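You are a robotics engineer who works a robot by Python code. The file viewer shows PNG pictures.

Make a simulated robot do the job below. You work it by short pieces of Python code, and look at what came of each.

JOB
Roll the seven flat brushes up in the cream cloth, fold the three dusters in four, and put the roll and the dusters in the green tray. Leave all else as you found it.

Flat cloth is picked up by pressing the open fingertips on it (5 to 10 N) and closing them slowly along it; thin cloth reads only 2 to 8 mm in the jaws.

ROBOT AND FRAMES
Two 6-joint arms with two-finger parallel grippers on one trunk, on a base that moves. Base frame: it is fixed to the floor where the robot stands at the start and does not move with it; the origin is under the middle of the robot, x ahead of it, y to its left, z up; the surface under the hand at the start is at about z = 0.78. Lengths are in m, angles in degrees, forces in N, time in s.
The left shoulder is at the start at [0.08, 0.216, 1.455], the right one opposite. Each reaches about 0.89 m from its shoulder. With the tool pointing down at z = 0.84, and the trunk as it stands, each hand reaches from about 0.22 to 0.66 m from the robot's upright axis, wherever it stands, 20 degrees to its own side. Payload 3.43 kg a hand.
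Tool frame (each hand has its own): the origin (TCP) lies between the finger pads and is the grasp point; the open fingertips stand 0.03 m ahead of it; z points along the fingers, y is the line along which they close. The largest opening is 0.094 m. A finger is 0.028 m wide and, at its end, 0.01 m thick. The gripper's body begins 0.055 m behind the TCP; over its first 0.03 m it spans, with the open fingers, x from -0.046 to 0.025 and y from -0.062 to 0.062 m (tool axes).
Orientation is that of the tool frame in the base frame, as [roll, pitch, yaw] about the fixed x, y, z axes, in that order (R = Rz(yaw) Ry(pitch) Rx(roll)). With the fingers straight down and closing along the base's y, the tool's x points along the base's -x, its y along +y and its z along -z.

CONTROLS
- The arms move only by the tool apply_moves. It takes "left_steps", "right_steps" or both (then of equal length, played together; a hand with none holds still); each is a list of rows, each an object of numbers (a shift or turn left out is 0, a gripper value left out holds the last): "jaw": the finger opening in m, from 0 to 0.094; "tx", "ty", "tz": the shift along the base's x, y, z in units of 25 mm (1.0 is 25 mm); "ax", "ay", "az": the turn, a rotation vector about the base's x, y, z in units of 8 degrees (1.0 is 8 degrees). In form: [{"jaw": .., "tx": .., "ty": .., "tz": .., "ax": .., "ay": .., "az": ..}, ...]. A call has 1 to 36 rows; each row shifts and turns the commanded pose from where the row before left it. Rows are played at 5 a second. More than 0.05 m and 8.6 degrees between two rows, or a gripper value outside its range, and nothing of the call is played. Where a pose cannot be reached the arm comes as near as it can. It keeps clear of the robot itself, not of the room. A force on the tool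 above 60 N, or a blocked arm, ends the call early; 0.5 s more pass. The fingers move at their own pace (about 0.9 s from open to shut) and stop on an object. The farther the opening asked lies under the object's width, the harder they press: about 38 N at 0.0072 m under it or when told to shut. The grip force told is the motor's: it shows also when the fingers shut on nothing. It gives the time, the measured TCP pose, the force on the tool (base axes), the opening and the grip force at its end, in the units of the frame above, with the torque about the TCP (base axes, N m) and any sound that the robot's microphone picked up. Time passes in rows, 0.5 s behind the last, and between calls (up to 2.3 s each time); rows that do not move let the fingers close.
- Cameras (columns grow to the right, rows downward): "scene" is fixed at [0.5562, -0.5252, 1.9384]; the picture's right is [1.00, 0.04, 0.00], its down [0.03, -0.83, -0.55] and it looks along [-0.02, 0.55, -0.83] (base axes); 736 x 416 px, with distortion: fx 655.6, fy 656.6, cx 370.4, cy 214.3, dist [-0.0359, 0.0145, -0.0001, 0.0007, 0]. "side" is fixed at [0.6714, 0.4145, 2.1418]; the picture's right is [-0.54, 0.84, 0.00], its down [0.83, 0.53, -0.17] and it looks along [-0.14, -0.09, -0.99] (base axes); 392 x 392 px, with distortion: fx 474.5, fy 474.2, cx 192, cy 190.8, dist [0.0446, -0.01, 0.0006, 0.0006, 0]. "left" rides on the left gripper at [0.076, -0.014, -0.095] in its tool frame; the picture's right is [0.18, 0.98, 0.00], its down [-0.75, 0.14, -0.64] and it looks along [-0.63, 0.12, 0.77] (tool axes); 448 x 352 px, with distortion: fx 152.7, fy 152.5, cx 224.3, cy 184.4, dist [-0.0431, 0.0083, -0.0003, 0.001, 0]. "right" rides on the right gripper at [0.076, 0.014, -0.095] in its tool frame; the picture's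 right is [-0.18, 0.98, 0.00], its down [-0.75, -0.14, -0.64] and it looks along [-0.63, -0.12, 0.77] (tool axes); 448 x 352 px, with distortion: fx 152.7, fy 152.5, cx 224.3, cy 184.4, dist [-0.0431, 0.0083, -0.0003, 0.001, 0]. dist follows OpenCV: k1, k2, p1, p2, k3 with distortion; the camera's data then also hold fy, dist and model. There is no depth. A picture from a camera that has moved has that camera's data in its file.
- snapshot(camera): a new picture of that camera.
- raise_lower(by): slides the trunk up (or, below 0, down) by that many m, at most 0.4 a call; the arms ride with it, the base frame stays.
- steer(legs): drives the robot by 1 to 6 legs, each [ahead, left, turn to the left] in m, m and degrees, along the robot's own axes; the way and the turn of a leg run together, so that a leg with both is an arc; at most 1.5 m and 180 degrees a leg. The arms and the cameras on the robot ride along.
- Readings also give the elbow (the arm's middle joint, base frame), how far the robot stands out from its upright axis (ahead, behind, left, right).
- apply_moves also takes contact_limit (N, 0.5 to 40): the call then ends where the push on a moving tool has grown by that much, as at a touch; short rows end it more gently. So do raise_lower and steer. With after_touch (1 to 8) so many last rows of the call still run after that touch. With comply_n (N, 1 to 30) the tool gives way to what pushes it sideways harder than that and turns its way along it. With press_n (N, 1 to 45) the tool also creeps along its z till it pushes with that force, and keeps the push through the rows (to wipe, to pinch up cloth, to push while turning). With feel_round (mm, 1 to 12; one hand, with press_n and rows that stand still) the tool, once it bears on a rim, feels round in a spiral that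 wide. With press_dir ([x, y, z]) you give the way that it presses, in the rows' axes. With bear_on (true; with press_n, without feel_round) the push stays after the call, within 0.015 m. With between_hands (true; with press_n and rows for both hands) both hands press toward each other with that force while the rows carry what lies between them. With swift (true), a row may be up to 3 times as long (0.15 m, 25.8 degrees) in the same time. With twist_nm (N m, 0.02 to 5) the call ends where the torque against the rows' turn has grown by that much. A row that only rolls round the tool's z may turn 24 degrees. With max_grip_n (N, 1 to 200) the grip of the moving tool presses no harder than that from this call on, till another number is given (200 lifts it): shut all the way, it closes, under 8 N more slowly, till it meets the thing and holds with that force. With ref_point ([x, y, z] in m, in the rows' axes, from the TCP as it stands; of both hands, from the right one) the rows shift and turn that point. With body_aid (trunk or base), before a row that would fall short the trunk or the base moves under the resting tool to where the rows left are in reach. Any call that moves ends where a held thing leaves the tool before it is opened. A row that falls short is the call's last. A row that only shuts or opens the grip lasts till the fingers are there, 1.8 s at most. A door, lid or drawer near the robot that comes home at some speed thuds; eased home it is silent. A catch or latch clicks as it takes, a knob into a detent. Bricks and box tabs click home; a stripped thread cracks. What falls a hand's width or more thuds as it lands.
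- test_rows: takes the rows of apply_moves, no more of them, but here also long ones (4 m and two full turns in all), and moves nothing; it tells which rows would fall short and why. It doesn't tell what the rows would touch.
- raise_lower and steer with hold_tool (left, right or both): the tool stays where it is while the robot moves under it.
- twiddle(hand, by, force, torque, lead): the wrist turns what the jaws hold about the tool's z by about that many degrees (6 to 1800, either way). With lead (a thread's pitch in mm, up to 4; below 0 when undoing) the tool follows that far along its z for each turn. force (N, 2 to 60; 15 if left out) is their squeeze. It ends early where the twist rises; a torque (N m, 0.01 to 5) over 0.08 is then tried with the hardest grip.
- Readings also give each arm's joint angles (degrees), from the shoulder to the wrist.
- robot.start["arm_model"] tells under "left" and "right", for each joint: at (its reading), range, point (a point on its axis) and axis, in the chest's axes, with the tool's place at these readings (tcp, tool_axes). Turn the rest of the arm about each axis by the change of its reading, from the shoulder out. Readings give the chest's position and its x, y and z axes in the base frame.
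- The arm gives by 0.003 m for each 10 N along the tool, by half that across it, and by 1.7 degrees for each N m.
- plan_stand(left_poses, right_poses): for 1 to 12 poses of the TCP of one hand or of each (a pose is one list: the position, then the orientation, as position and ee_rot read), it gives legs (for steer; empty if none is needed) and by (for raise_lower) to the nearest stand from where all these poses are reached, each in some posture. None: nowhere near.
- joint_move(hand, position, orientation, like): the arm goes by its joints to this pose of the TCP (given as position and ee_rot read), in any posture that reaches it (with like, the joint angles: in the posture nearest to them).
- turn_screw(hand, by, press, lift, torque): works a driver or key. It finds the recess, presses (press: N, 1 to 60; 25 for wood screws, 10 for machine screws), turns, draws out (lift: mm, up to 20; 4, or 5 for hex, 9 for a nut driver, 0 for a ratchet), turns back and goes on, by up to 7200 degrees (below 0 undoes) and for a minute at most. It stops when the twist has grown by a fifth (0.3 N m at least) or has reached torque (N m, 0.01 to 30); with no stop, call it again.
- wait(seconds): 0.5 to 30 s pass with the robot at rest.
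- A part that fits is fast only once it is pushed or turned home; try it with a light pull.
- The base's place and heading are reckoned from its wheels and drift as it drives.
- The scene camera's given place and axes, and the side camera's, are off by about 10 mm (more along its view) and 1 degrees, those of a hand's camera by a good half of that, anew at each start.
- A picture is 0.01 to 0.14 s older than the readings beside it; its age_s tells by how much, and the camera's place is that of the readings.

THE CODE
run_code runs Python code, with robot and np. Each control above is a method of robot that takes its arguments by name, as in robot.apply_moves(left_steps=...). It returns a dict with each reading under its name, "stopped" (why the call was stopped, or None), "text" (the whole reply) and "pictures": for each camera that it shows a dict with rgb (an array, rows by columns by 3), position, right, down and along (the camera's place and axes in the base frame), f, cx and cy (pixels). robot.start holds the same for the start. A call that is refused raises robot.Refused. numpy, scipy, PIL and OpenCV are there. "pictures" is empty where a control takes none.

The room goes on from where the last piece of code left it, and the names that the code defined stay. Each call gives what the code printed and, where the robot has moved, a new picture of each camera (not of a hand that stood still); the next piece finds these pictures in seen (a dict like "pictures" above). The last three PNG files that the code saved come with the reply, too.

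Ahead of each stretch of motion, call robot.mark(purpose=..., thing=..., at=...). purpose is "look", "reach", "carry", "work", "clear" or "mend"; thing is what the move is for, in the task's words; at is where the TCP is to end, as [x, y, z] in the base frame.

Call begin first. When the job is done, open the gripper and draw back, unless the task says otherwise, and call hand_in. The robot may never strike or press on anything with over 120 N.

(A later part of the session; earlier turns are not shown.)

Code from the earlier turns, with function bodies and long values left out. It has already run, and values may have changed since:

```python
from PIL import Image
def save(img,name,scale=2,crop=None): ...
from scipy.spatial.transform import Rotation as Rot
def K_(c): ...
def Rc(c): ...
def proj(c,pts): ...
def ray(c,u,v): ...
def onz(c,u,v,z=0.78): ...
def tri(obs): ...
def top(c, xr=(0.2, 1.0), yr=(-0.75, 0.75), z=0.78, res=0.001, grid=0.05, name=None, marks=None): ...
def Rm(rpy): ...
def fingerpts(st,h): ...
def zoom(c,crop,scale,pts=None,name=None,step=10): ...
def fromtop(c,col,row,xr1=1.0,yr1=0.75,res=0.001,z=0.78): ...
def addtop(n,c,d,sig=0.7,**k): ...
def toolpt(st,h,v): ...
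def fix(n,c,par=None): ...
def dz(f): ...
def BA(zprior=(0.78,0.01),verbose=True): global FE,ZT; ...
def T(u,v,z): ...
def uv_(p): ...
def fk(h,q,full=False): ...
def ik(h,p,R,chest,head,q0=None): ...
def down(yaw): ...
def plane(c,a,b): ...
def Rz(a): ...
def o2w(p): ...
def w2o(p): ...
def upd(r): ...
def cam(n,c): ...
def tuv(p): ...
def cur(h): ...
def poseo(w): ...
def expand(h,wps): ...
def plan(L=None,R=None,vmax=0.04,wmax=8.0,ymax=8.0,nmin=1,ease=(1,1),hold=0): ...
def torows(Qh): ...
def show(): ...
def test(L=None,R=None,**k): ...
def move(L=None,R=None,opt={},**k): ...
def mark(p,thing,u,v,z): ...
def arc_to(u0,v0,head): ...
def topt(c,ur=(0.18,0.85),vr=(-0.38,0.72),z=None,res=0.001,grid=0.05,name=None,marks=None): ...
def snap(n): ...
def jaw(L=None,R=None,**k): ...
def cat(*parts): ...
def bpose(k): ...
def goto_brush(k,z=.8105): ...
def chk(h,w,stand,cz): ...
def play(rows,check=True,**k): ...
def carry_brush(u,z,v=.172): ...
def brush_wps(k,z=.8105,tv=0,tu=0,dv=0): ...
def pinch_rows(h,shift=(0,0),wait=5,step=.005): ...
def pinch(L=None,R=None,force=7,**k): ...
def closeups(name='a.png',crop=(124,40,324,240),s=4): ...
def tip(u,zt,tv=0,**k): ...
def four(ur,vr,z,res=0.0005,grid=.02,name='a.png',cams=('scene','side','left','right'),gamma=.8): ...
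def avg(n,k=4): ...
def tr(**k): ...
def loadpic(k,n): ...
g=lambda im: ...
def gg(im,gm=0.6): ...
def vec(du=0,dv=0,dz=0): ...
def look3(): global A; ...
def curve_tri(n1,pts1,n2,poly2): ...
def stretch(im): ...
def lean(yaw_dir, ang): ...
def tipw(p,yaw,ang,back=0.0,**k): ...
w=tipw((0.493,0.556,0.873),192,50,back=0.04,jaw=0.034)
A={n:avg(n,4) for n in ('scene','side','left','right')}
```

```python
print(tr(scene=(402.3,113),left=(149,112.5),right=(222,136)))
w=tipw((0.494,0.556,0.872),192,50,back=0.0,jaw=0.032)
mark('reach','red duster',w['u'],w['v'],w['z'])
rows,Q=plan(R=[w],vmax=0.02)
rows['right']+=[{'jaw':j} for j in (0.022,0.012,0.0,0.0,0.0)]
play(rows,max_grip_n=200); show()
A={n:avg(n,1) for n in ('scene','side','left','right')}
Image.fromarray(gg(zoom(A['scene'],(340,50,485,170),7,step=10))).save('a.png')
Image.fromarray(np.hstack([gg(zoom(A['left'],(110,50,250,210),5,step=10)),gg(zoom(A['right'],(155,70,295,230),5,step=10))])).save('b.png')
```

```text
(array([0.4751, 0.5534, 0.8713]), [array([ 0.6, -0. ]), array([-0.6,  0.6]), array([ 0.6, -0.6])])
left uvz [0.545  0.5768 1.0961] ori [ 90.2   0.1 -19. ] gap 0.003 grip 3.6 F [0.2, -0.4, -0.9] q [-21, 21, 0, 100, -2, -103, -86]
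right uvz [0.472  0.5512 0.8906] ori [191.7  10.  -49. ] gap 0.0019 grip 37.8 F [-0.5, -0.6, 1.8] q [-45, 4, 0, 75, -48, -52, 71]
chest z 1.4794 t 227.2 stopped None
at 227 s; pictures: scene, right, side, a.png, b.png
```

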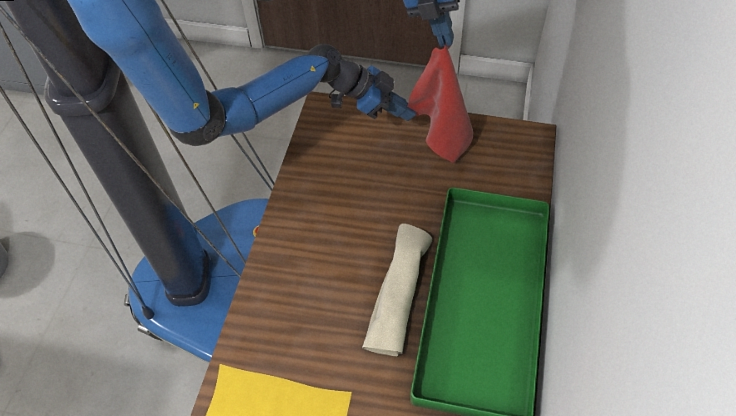

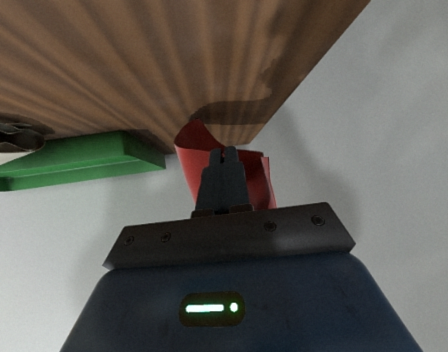

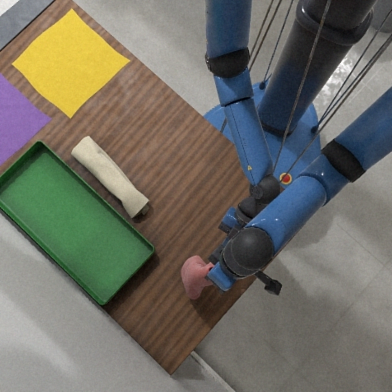

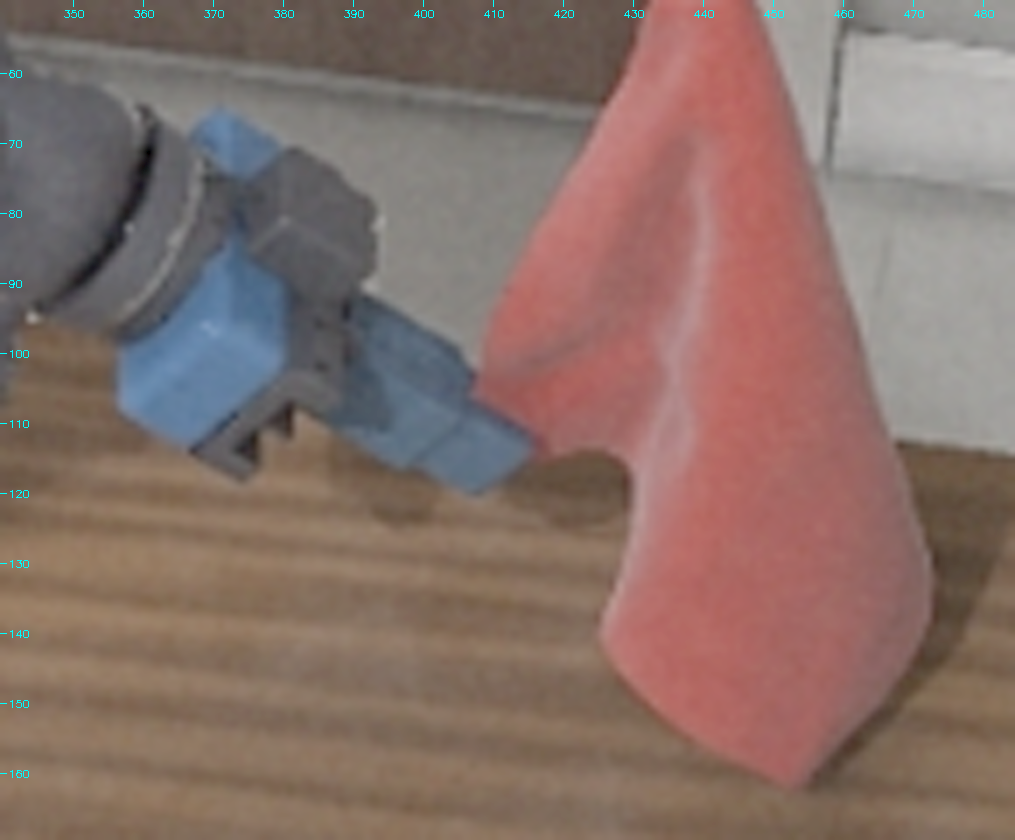

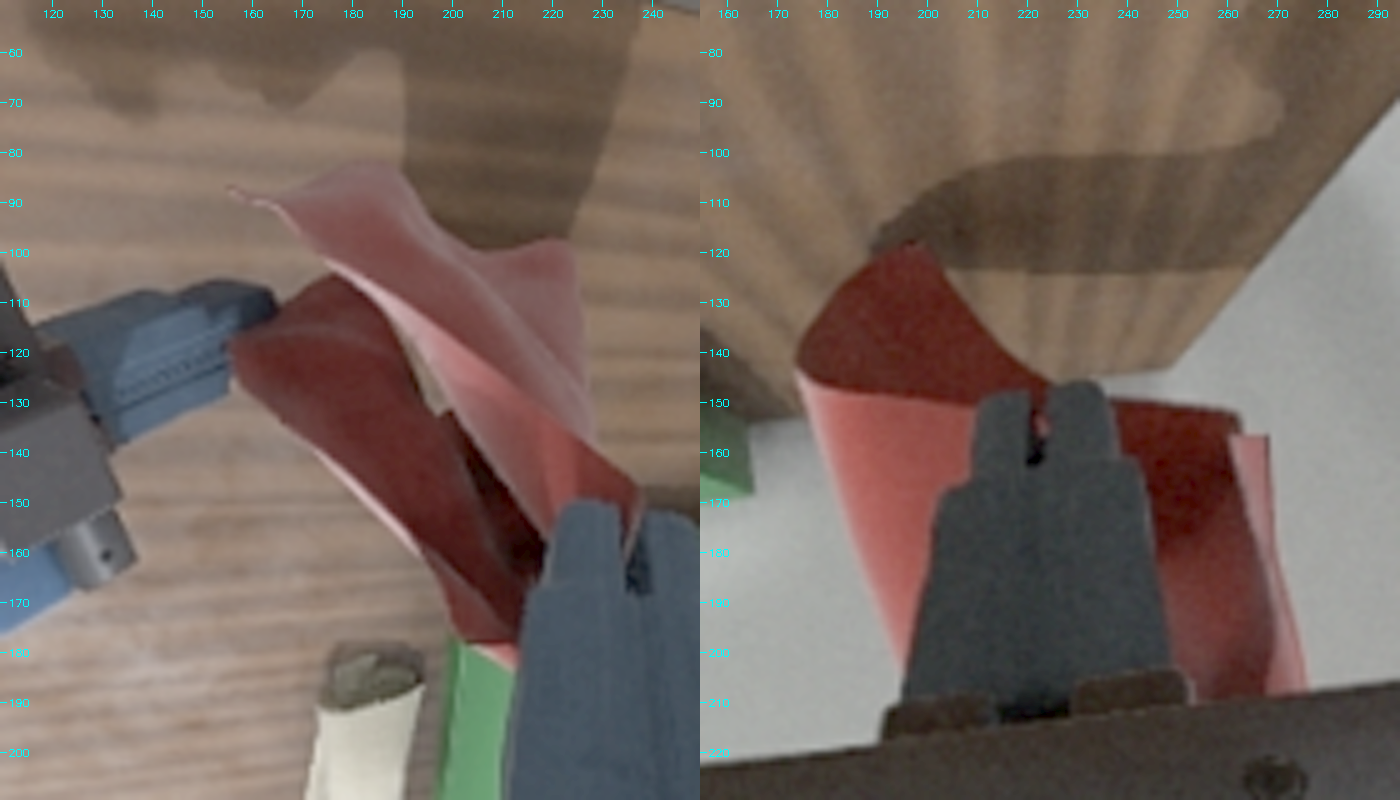

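```python
def tp(u,v,z,tu=0,tv=0,**k):
    zz=Rot.from_rotvec(np.radians([tu,tv,0])).apply([0,0,-1.]); q=np.array([u,v,z])-0.03*zz
    return dict(u=q[0],v=q[1],z=q[2],tu=tu,tv=tv,**k)
def tipof(h):
    c=cur(h); return np.round(c[:3]+0.03*Rot.from_rotvec(np.radians([c[4],c[5],0])).apply([0,0,-1.]),4)
print(tipof('left'),tipof('right'))
L=[tp(.553,.583,1.068,0,-19),tp(.55,.59,1.066,0,-20),tp(.545,.597,1.06,0,-20)]
R=[tp(.495,.485,.907,5,-41,yaw=220),tp(.515,.42,.972,0,-31,yaw=247),tp(.545,.39,1.06,-5,-22,yaw=270)]
mark('work','red duster',R[-1]['u'],R[-1]['v'],R[-1]['z'])
move(L,R,vmax=0.025); upd(robot.wait(seconds=1)); show()
def look4(sc=(380,20,510,200),sd=(130,200,260,320)):
    global A
    A={n:avg(n,1) for n in ('scene','side','left','right')}
    Image.fromarray(gg(zoom(A['scene'],sc,6,step=10),.7)).save('a.png')
    Image.fromarray(gg(zoom(A['side'],sd,7,step=10),.6)).save('c.png')
    Image.fromarray(np.hstack([gg(zoom(A['left'],(140,50,300,230),5,step=10)),gg(zoom(A['right'],(160,50,320,230),5,step=10))])).save('b.png')
look4()
```

```text
[0.5548 0.5768 1.0677] [0.4945 0.5558 0.8713]
left uvz [0.5355 0.5967 1.0886] ori [ 90.3  -0.3 -19.8] gap 0.003 grip 3.9 F [-0.1, -0.1, 1.7] q [-18, 19, 0, 102, 0, -102, -88]
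right uvz [0.5332 0.3917 1.0881] ori [270.   -5.2 -22. ] gap 0.0019 grip 38.2 F [-0.1, -0.2, -0.3] q [-18, 9, 0, 115, -17, -108, -64]
chest z 1.4794 t 231.5 stopped None
at 232 s; pictures: scene, right, left, side, a.png, c.png, b.png
```

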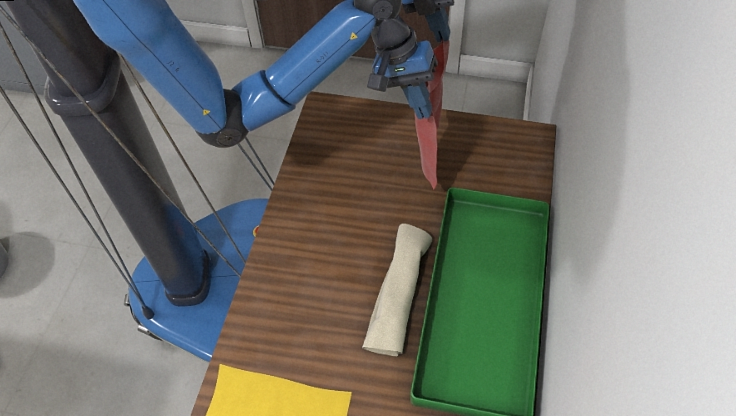

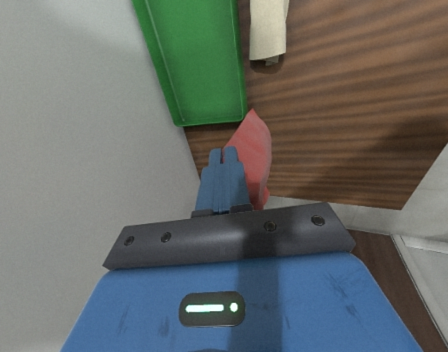

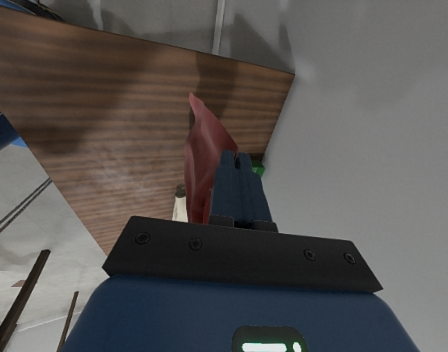

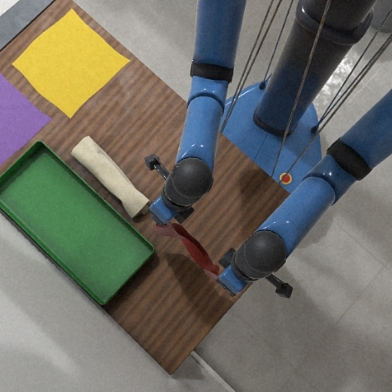

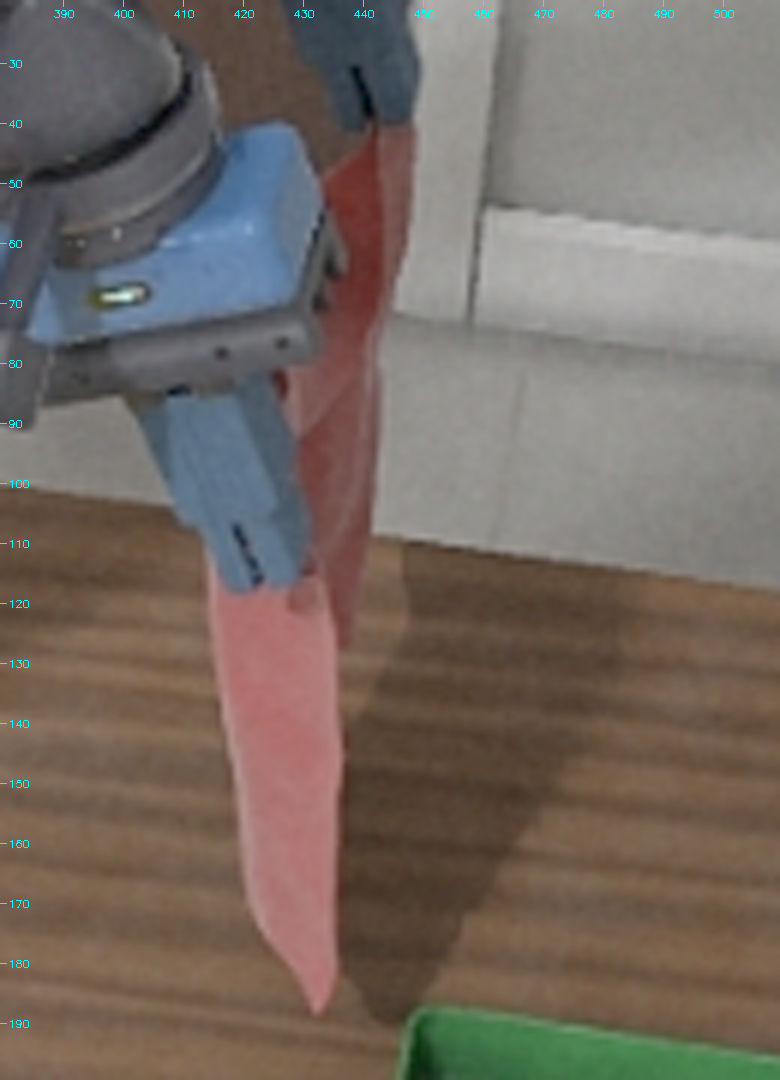

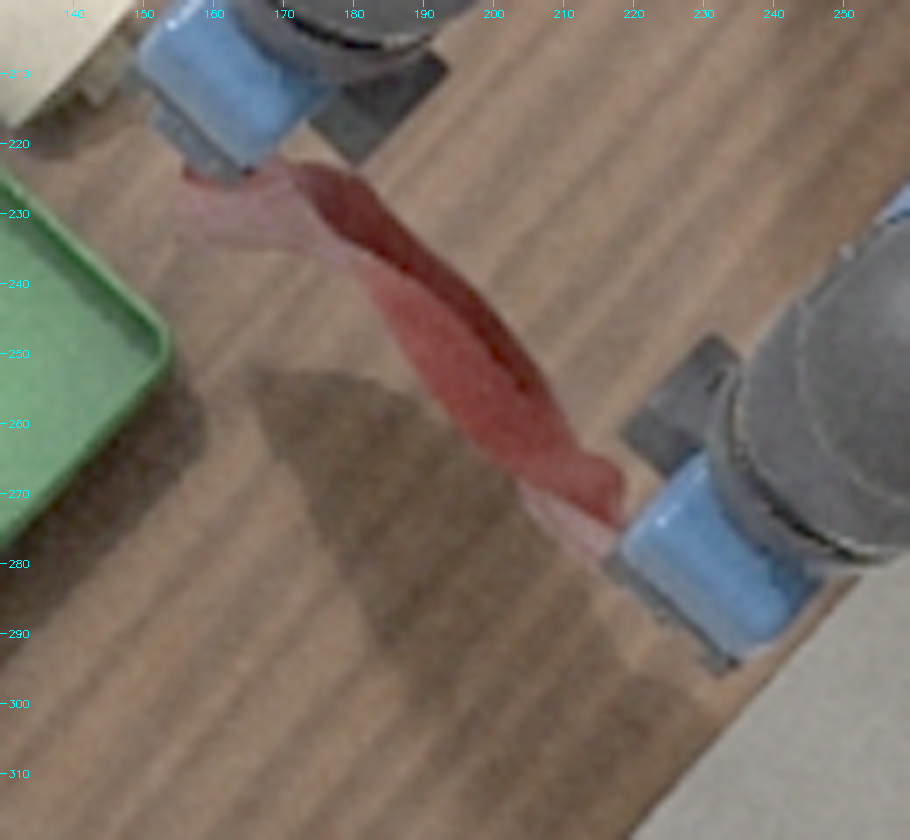

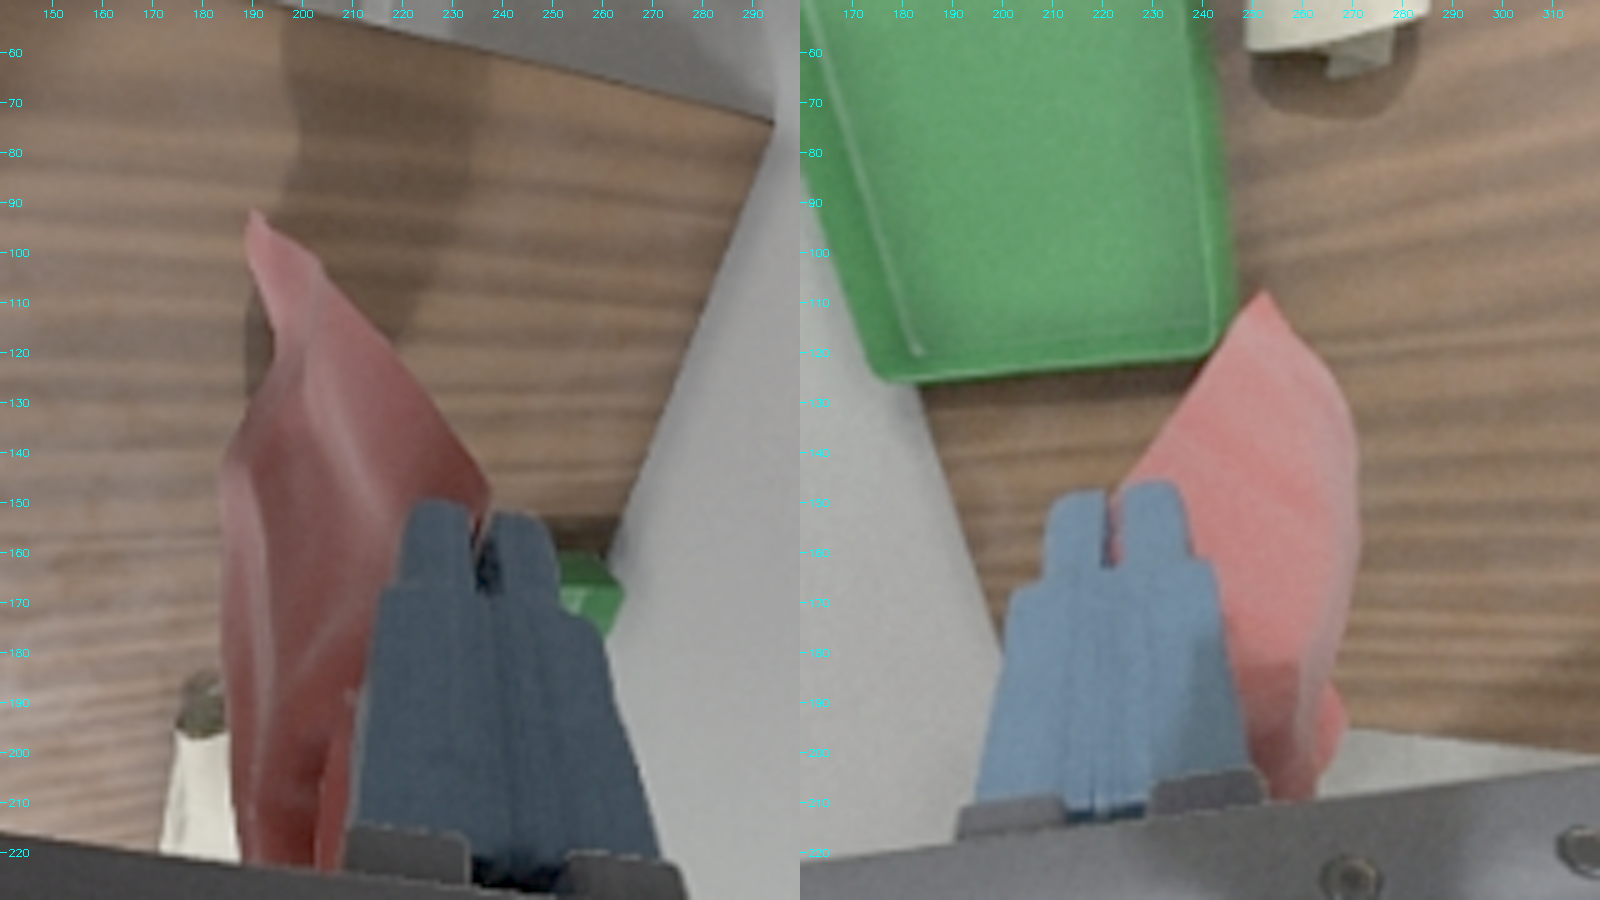

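```python
print(tr(scene=(432.5,188.5),right=(252.5,107.5)))
print(tr(scene=(437,128),left=(190.5,91)))
print(tipof('left'),tipof('right'))
curve_tri('left',[(200,222),(203,205),(207,197)],'side',[(172,223),(179,234),(190,246),(200,260),(205,267),(214,268)])
Image.fromarray(gg(zoom(A['side'],(150,210,230,290),12,step=5),.6)).save('c.png')
```

```text
(array([0.5699, 0.3819, 0.848 ]), [array([0., 0.]), array([ 0., -0.])])
(array([0.5511, 0.6003, 0.7872]), [array([ 1.2, -0.1]), array([-1.3,  0.1])])
[0.5456 0.5966 1.0604] [0.5444 0.389  1.0604]
(200, 222) [181.1 236.3] [0.536 0.454 1.021] 0.0
(203, 205) [191.3 247.9] [0.539 0.489 1.015] 0.0
(207, 197) [196.2 254.7] [0.543 0.509 1.016] 0.0
at 232 s; pictures: c.png
```

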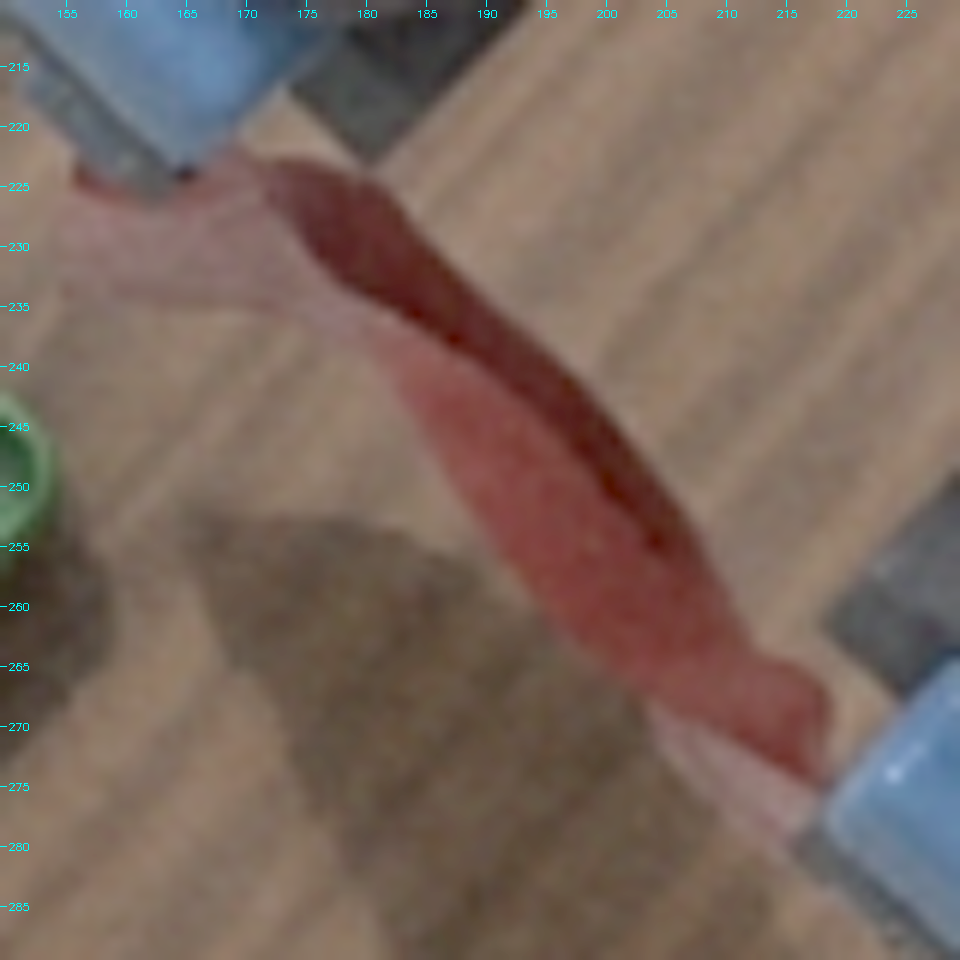

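```python
vL,vR=0.603,0.381
def pair(u,z,tv,vL=vL,vR=vR,**k): return tp(u,vL,z,0,tv,yaw=90,**k),tp(u,vR,z,0,tv,yaw=270,**k)
P=[pair(.51,1.02,-16),pair(.45,.975,-10),pair(.375,.915,-3),pair(.31,.865,4)]
P2=[pair(.36,.875,10),pair(.42,.85,14),pair(.455,.80,15)]
test([p[0] for p in P+P2],[p[1] for p in P+P2],vmax=0.03)
```

```text
18 rows: every row is in reach
at 232 s; pictures: scene, side
```

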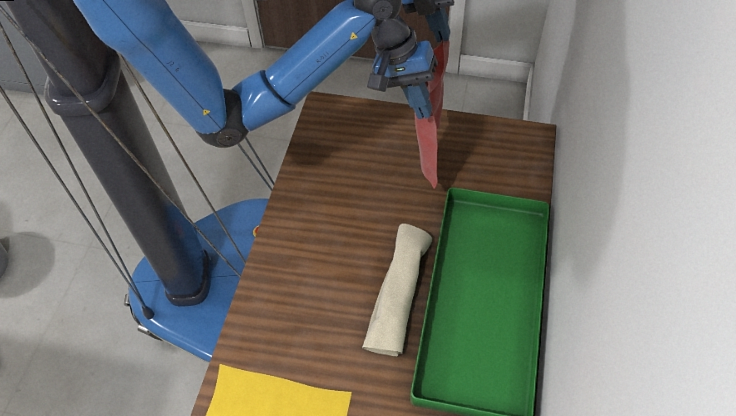

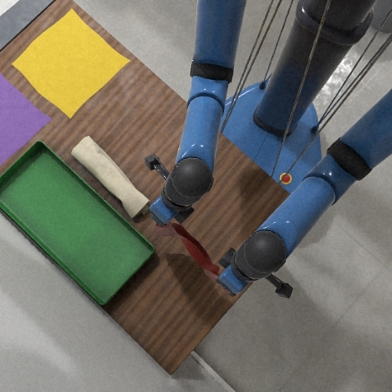

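```python
P=[pair(.51,1.02,-16),pair(.45,.975,-10),pair(.375,.915,-3),pair(.30,.868,4)]
mark('work','red duster',P[-1][0]['u'],P[-1][0]['v'],P[-1][0]['z'])
move([p[0] for p in P],[p[1] for p in P],vmax=0.022); show()
four((0.24,0.60),(0.32,0.68),ZT+0.003,res=0.0005,grid=.02,name='a.png')
```

```text
left uvz [0.3018 0.603  0.8978] ori [90.1 -0.   3.7] gap 0.003 grip 4.2 F [0.8, -1.1, -0.3] q [-18, -10, 0, 104, 0, -98, -88]
right uvz [0.302 0.381 0.898] ori [269.9   0.3   4.4] gap 0.0019 grip 38.3 F [2.1, 0.5, 1.7] q [-30, -16, 0, 110, 3, -96, -44]
chest z 1.4794 t 235.9 stopped None
at 236 s; pictures: scene, right, left, side, a.png
```

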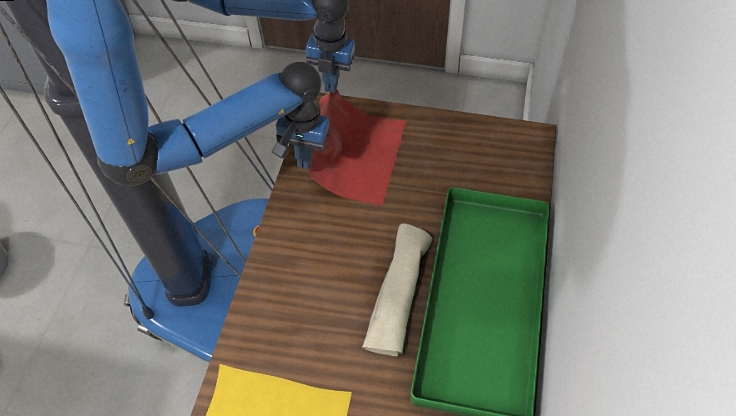

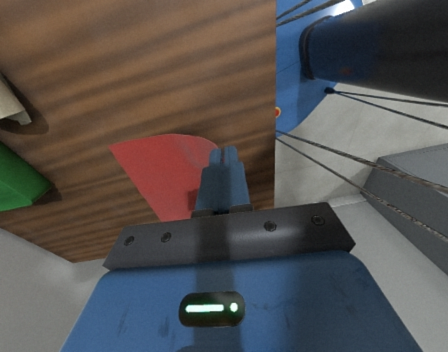

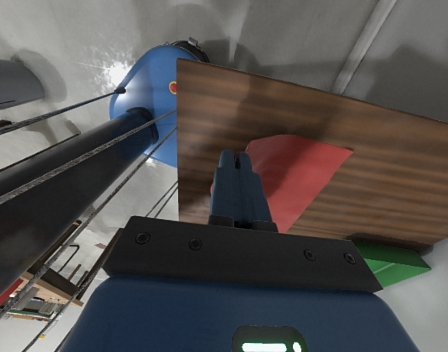

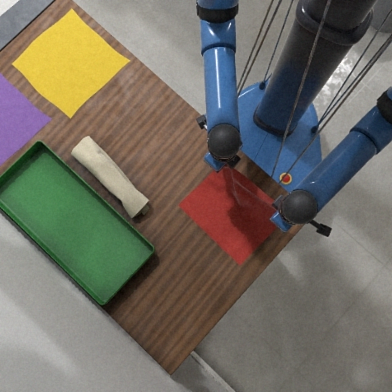

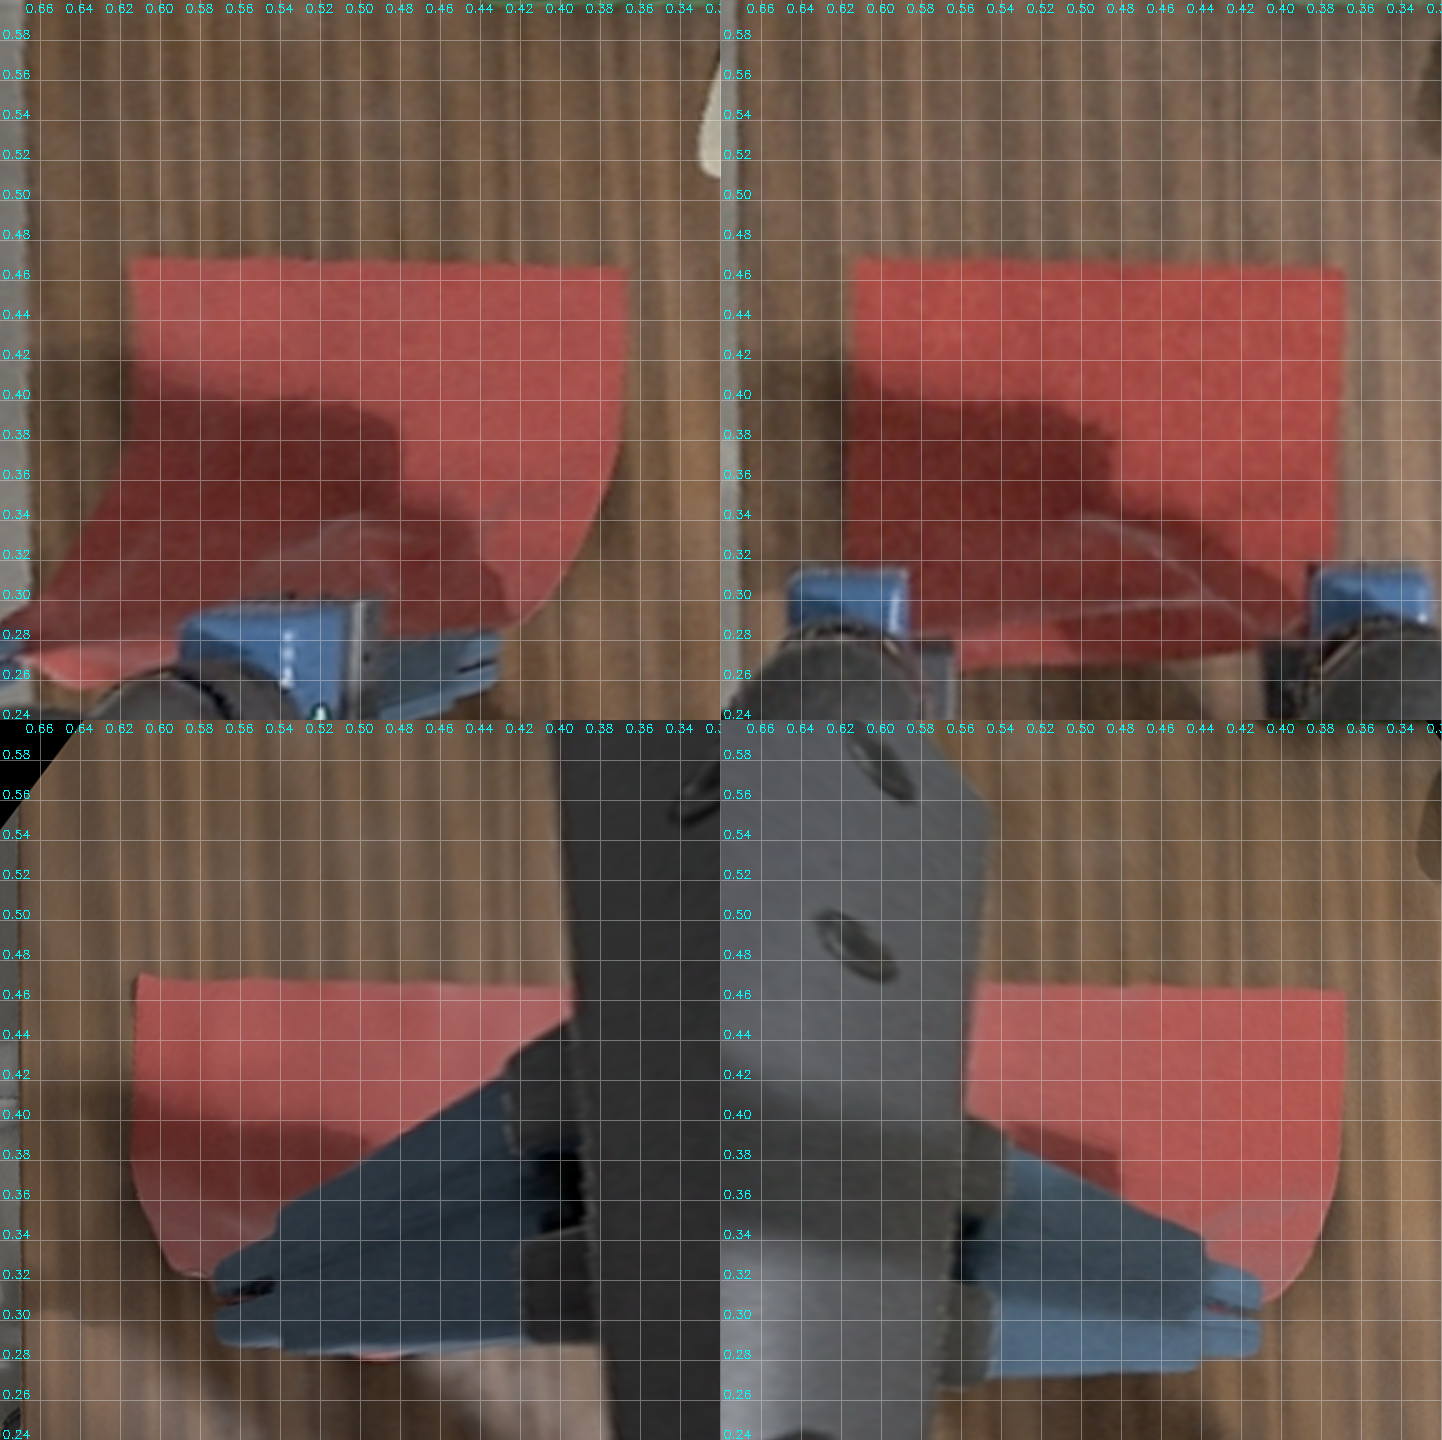

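```python
A={n:avg(n,6) for n in ('scene','side','left','right')}
Image.fromarray(gg(zoom(A['scene'],(285,70,415,215),7,step=10),.6)).save('a.png')
Image.fromarray(gg(zoom(A['side'],(195,150,305,260),9,step=10),.55)).save('c.png')
Image.fromarray(np.hstack([gg(zoom(A['left'],(190,120,290,230),8,step=10)),gg(zoom(A['right'],(170,120,270,230),8,step=10))])).save('b.png')
```

```text
at 236 s; pictures: a.png, c.png, b.png
```

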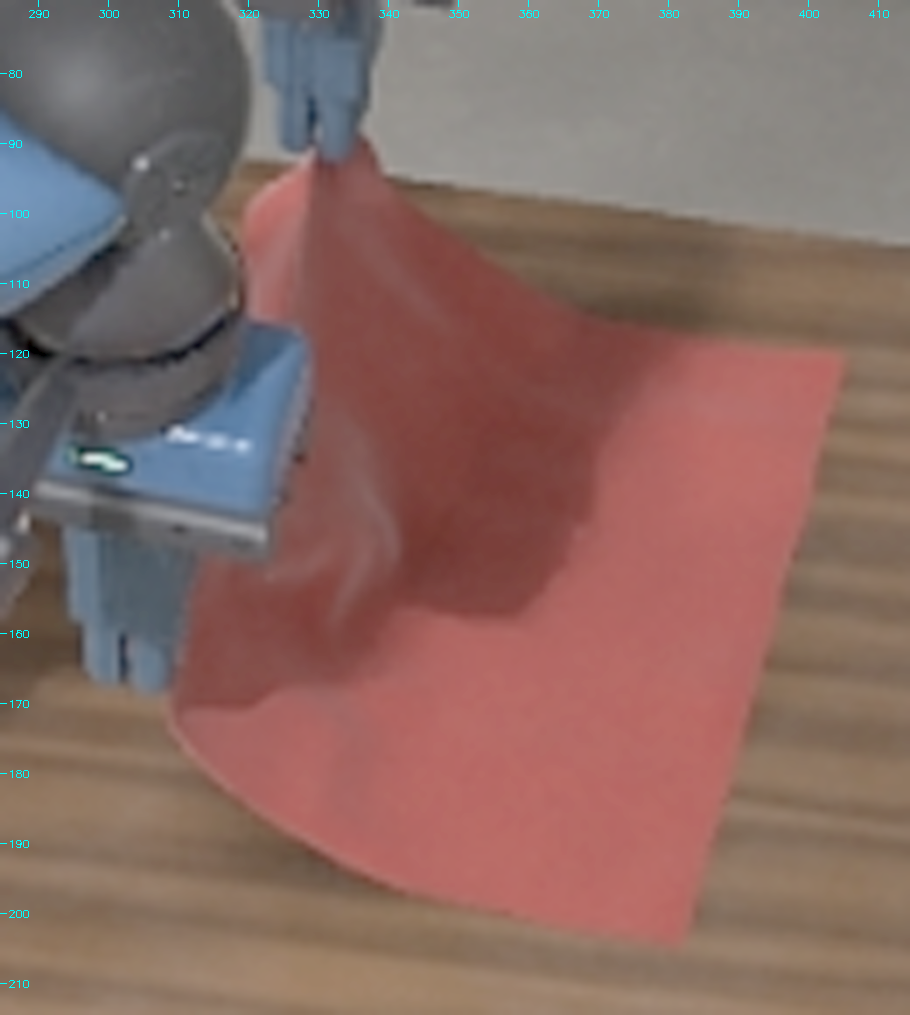

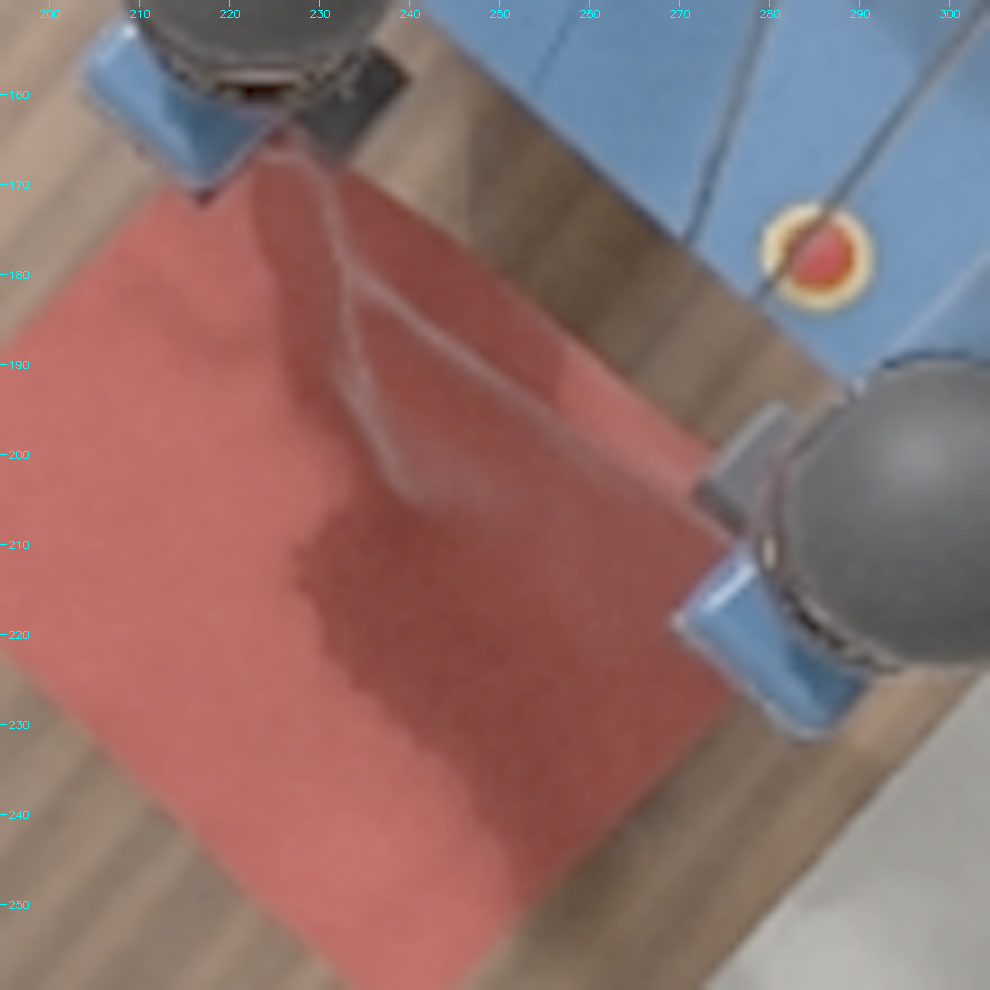

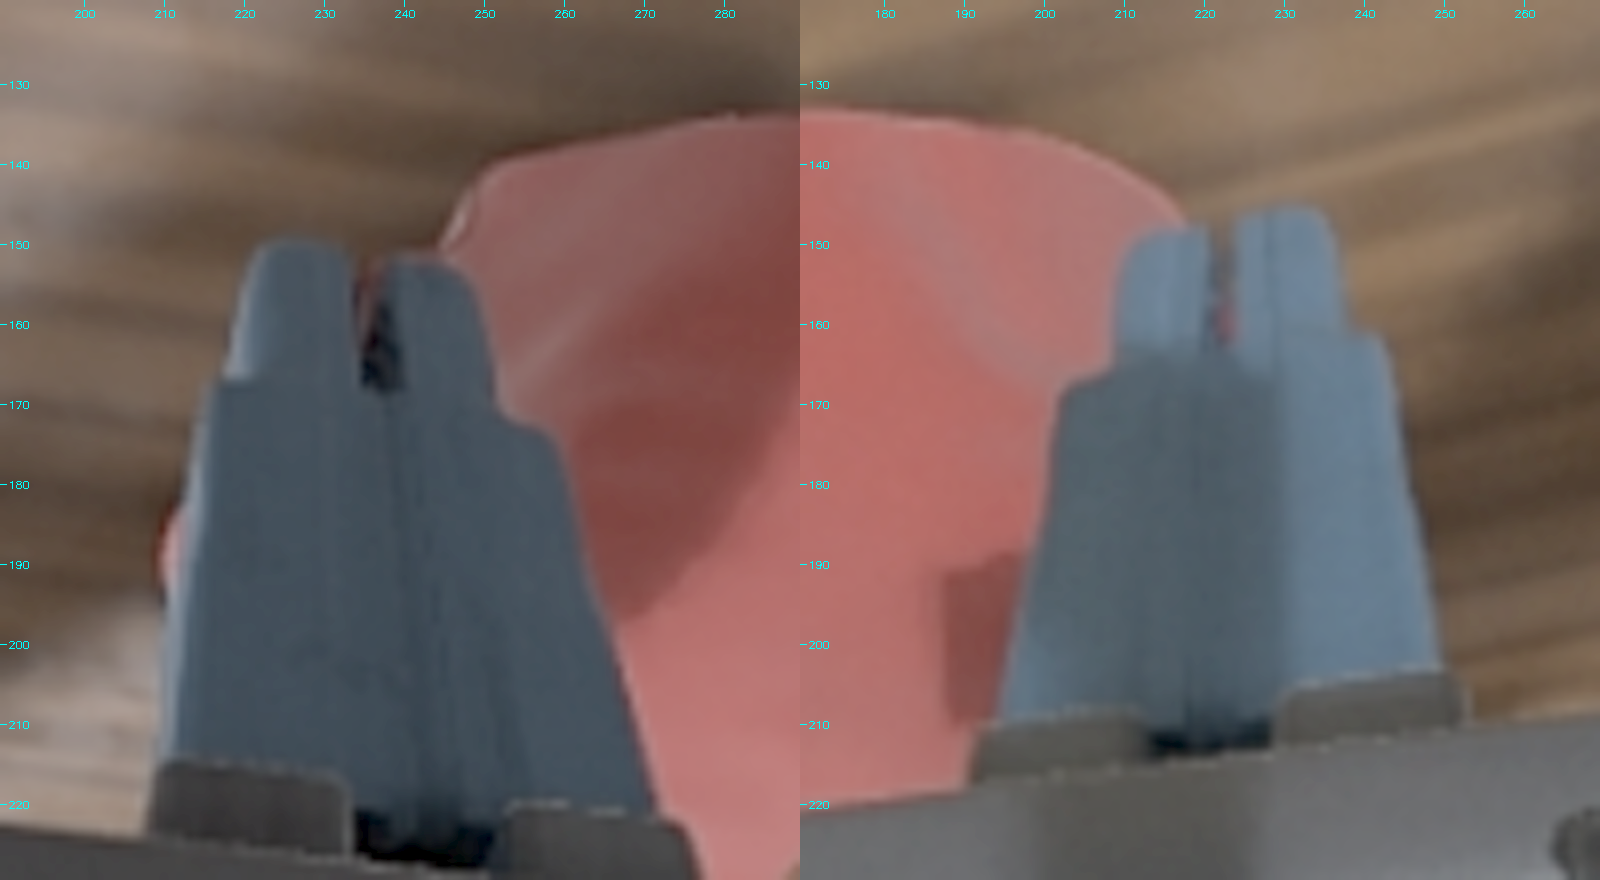

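```python
P=[pair(.345,.882,8,.607,.375),pair(.405,.865,13,.607,.374),pair(.443,.825,16,.607,.374),pair(.456,.795,17,.607,.374)]
P[-1]=(tp(.459,.607,.795,0,17,yaw=90),tp(.454,.374,.795,0,17,yaw=270))
mark('work','red duster',P[-1][0]['u'],P[-1][0]['v'],P[-1][0]['z'])
move([p[0] for p in P],[p[1] for p in P],vmax=0.02); show()
four((0.28,0.54),(0.32,0.68),ZT+0.008,res=0.0005,grid=.02,name='a.png')
closeups('b.png',crop=(104,60,344,260),s=3)
```

```text
left uvz [0.4672 0.6071 0.8237] ori [89.8  0.1 16.7] gap 0.003 grip 4.2 F [0.1, -1.5, -0.1] q [-17, 37, 0, 23, 0, -77, -90]
right uvz [0.4635 0.374  0.8241] ori [270.2  -0.5  16.9] gap 0.0019 grip 37.9 F [0.7, 2.0, 3.1] q [-9, 14, 0, 62, 7, -91, -66]
chest z 1.4794 t 239.0 stopped None
at 239 s; pictures: scene, right, left, side, a.png, b.png
```

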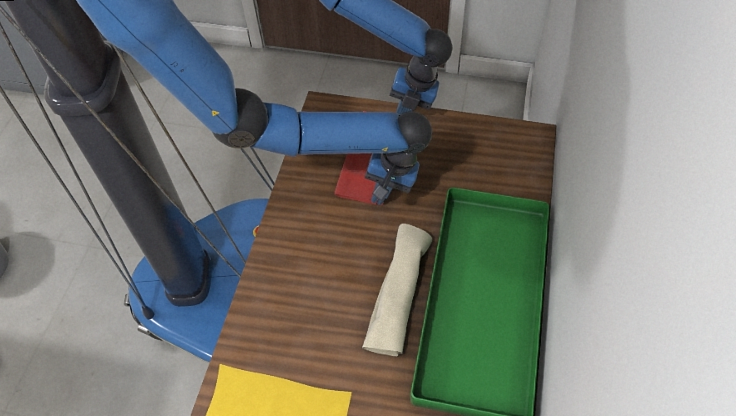

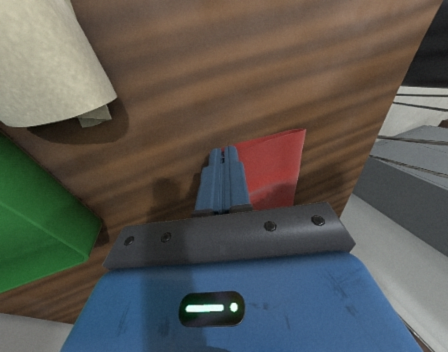

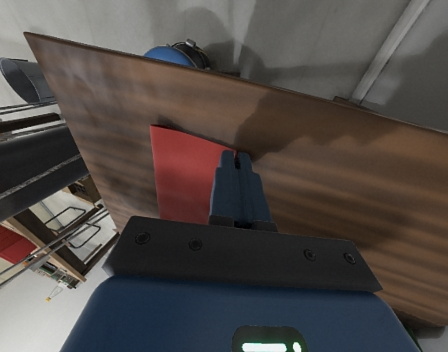

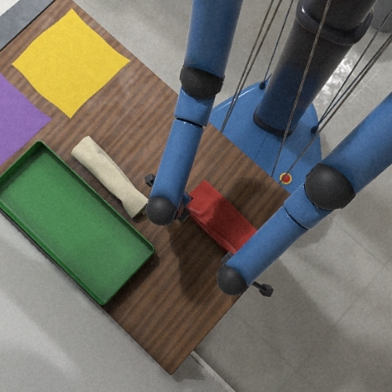

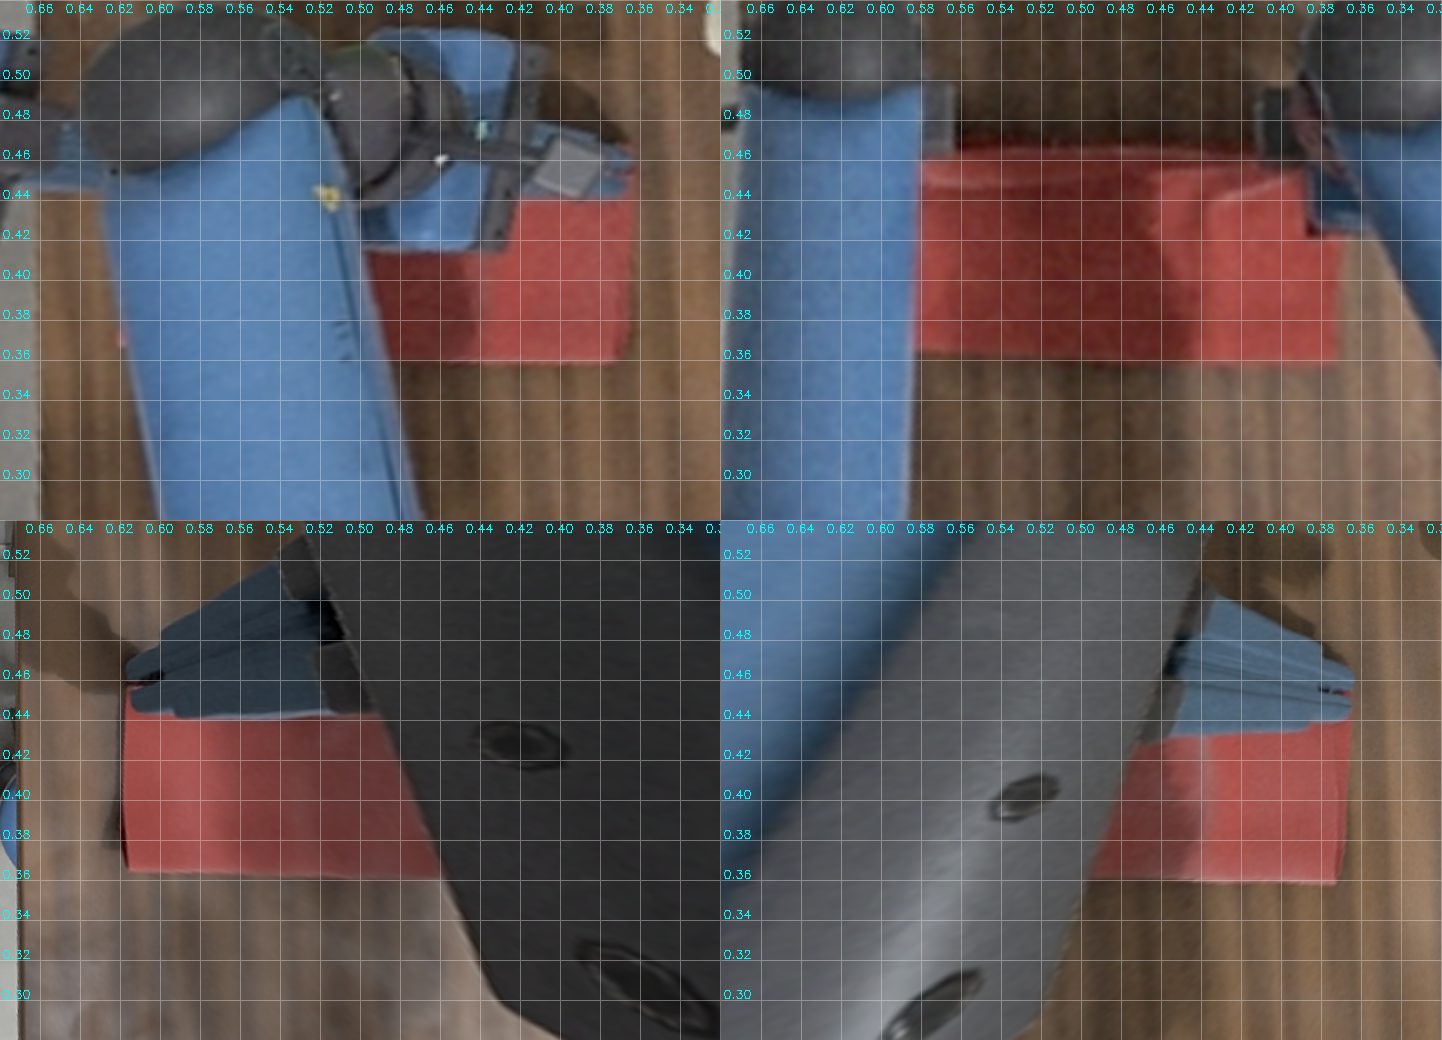

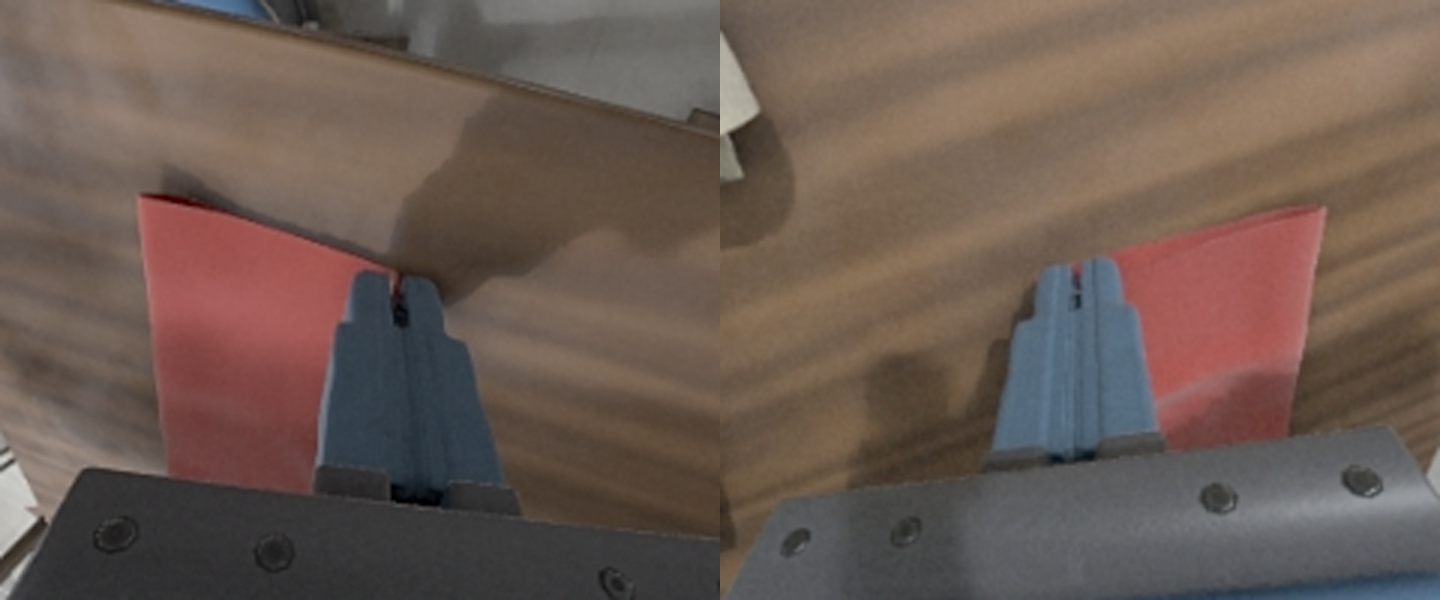

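```python
A={n:avg(n,8) for n in ('scene','side','left','right')}
Image.fromarray(gg(zoom(A['side'],(175,172,265,262),12,step=5),.6)).save('c.png')
Image.fromarray(gg(zoom(A['scene'],(325,140,425,215),10,step=10),.6)).save('a.png')
```

```text
at 239 s; pictures: c.png, a.png
```

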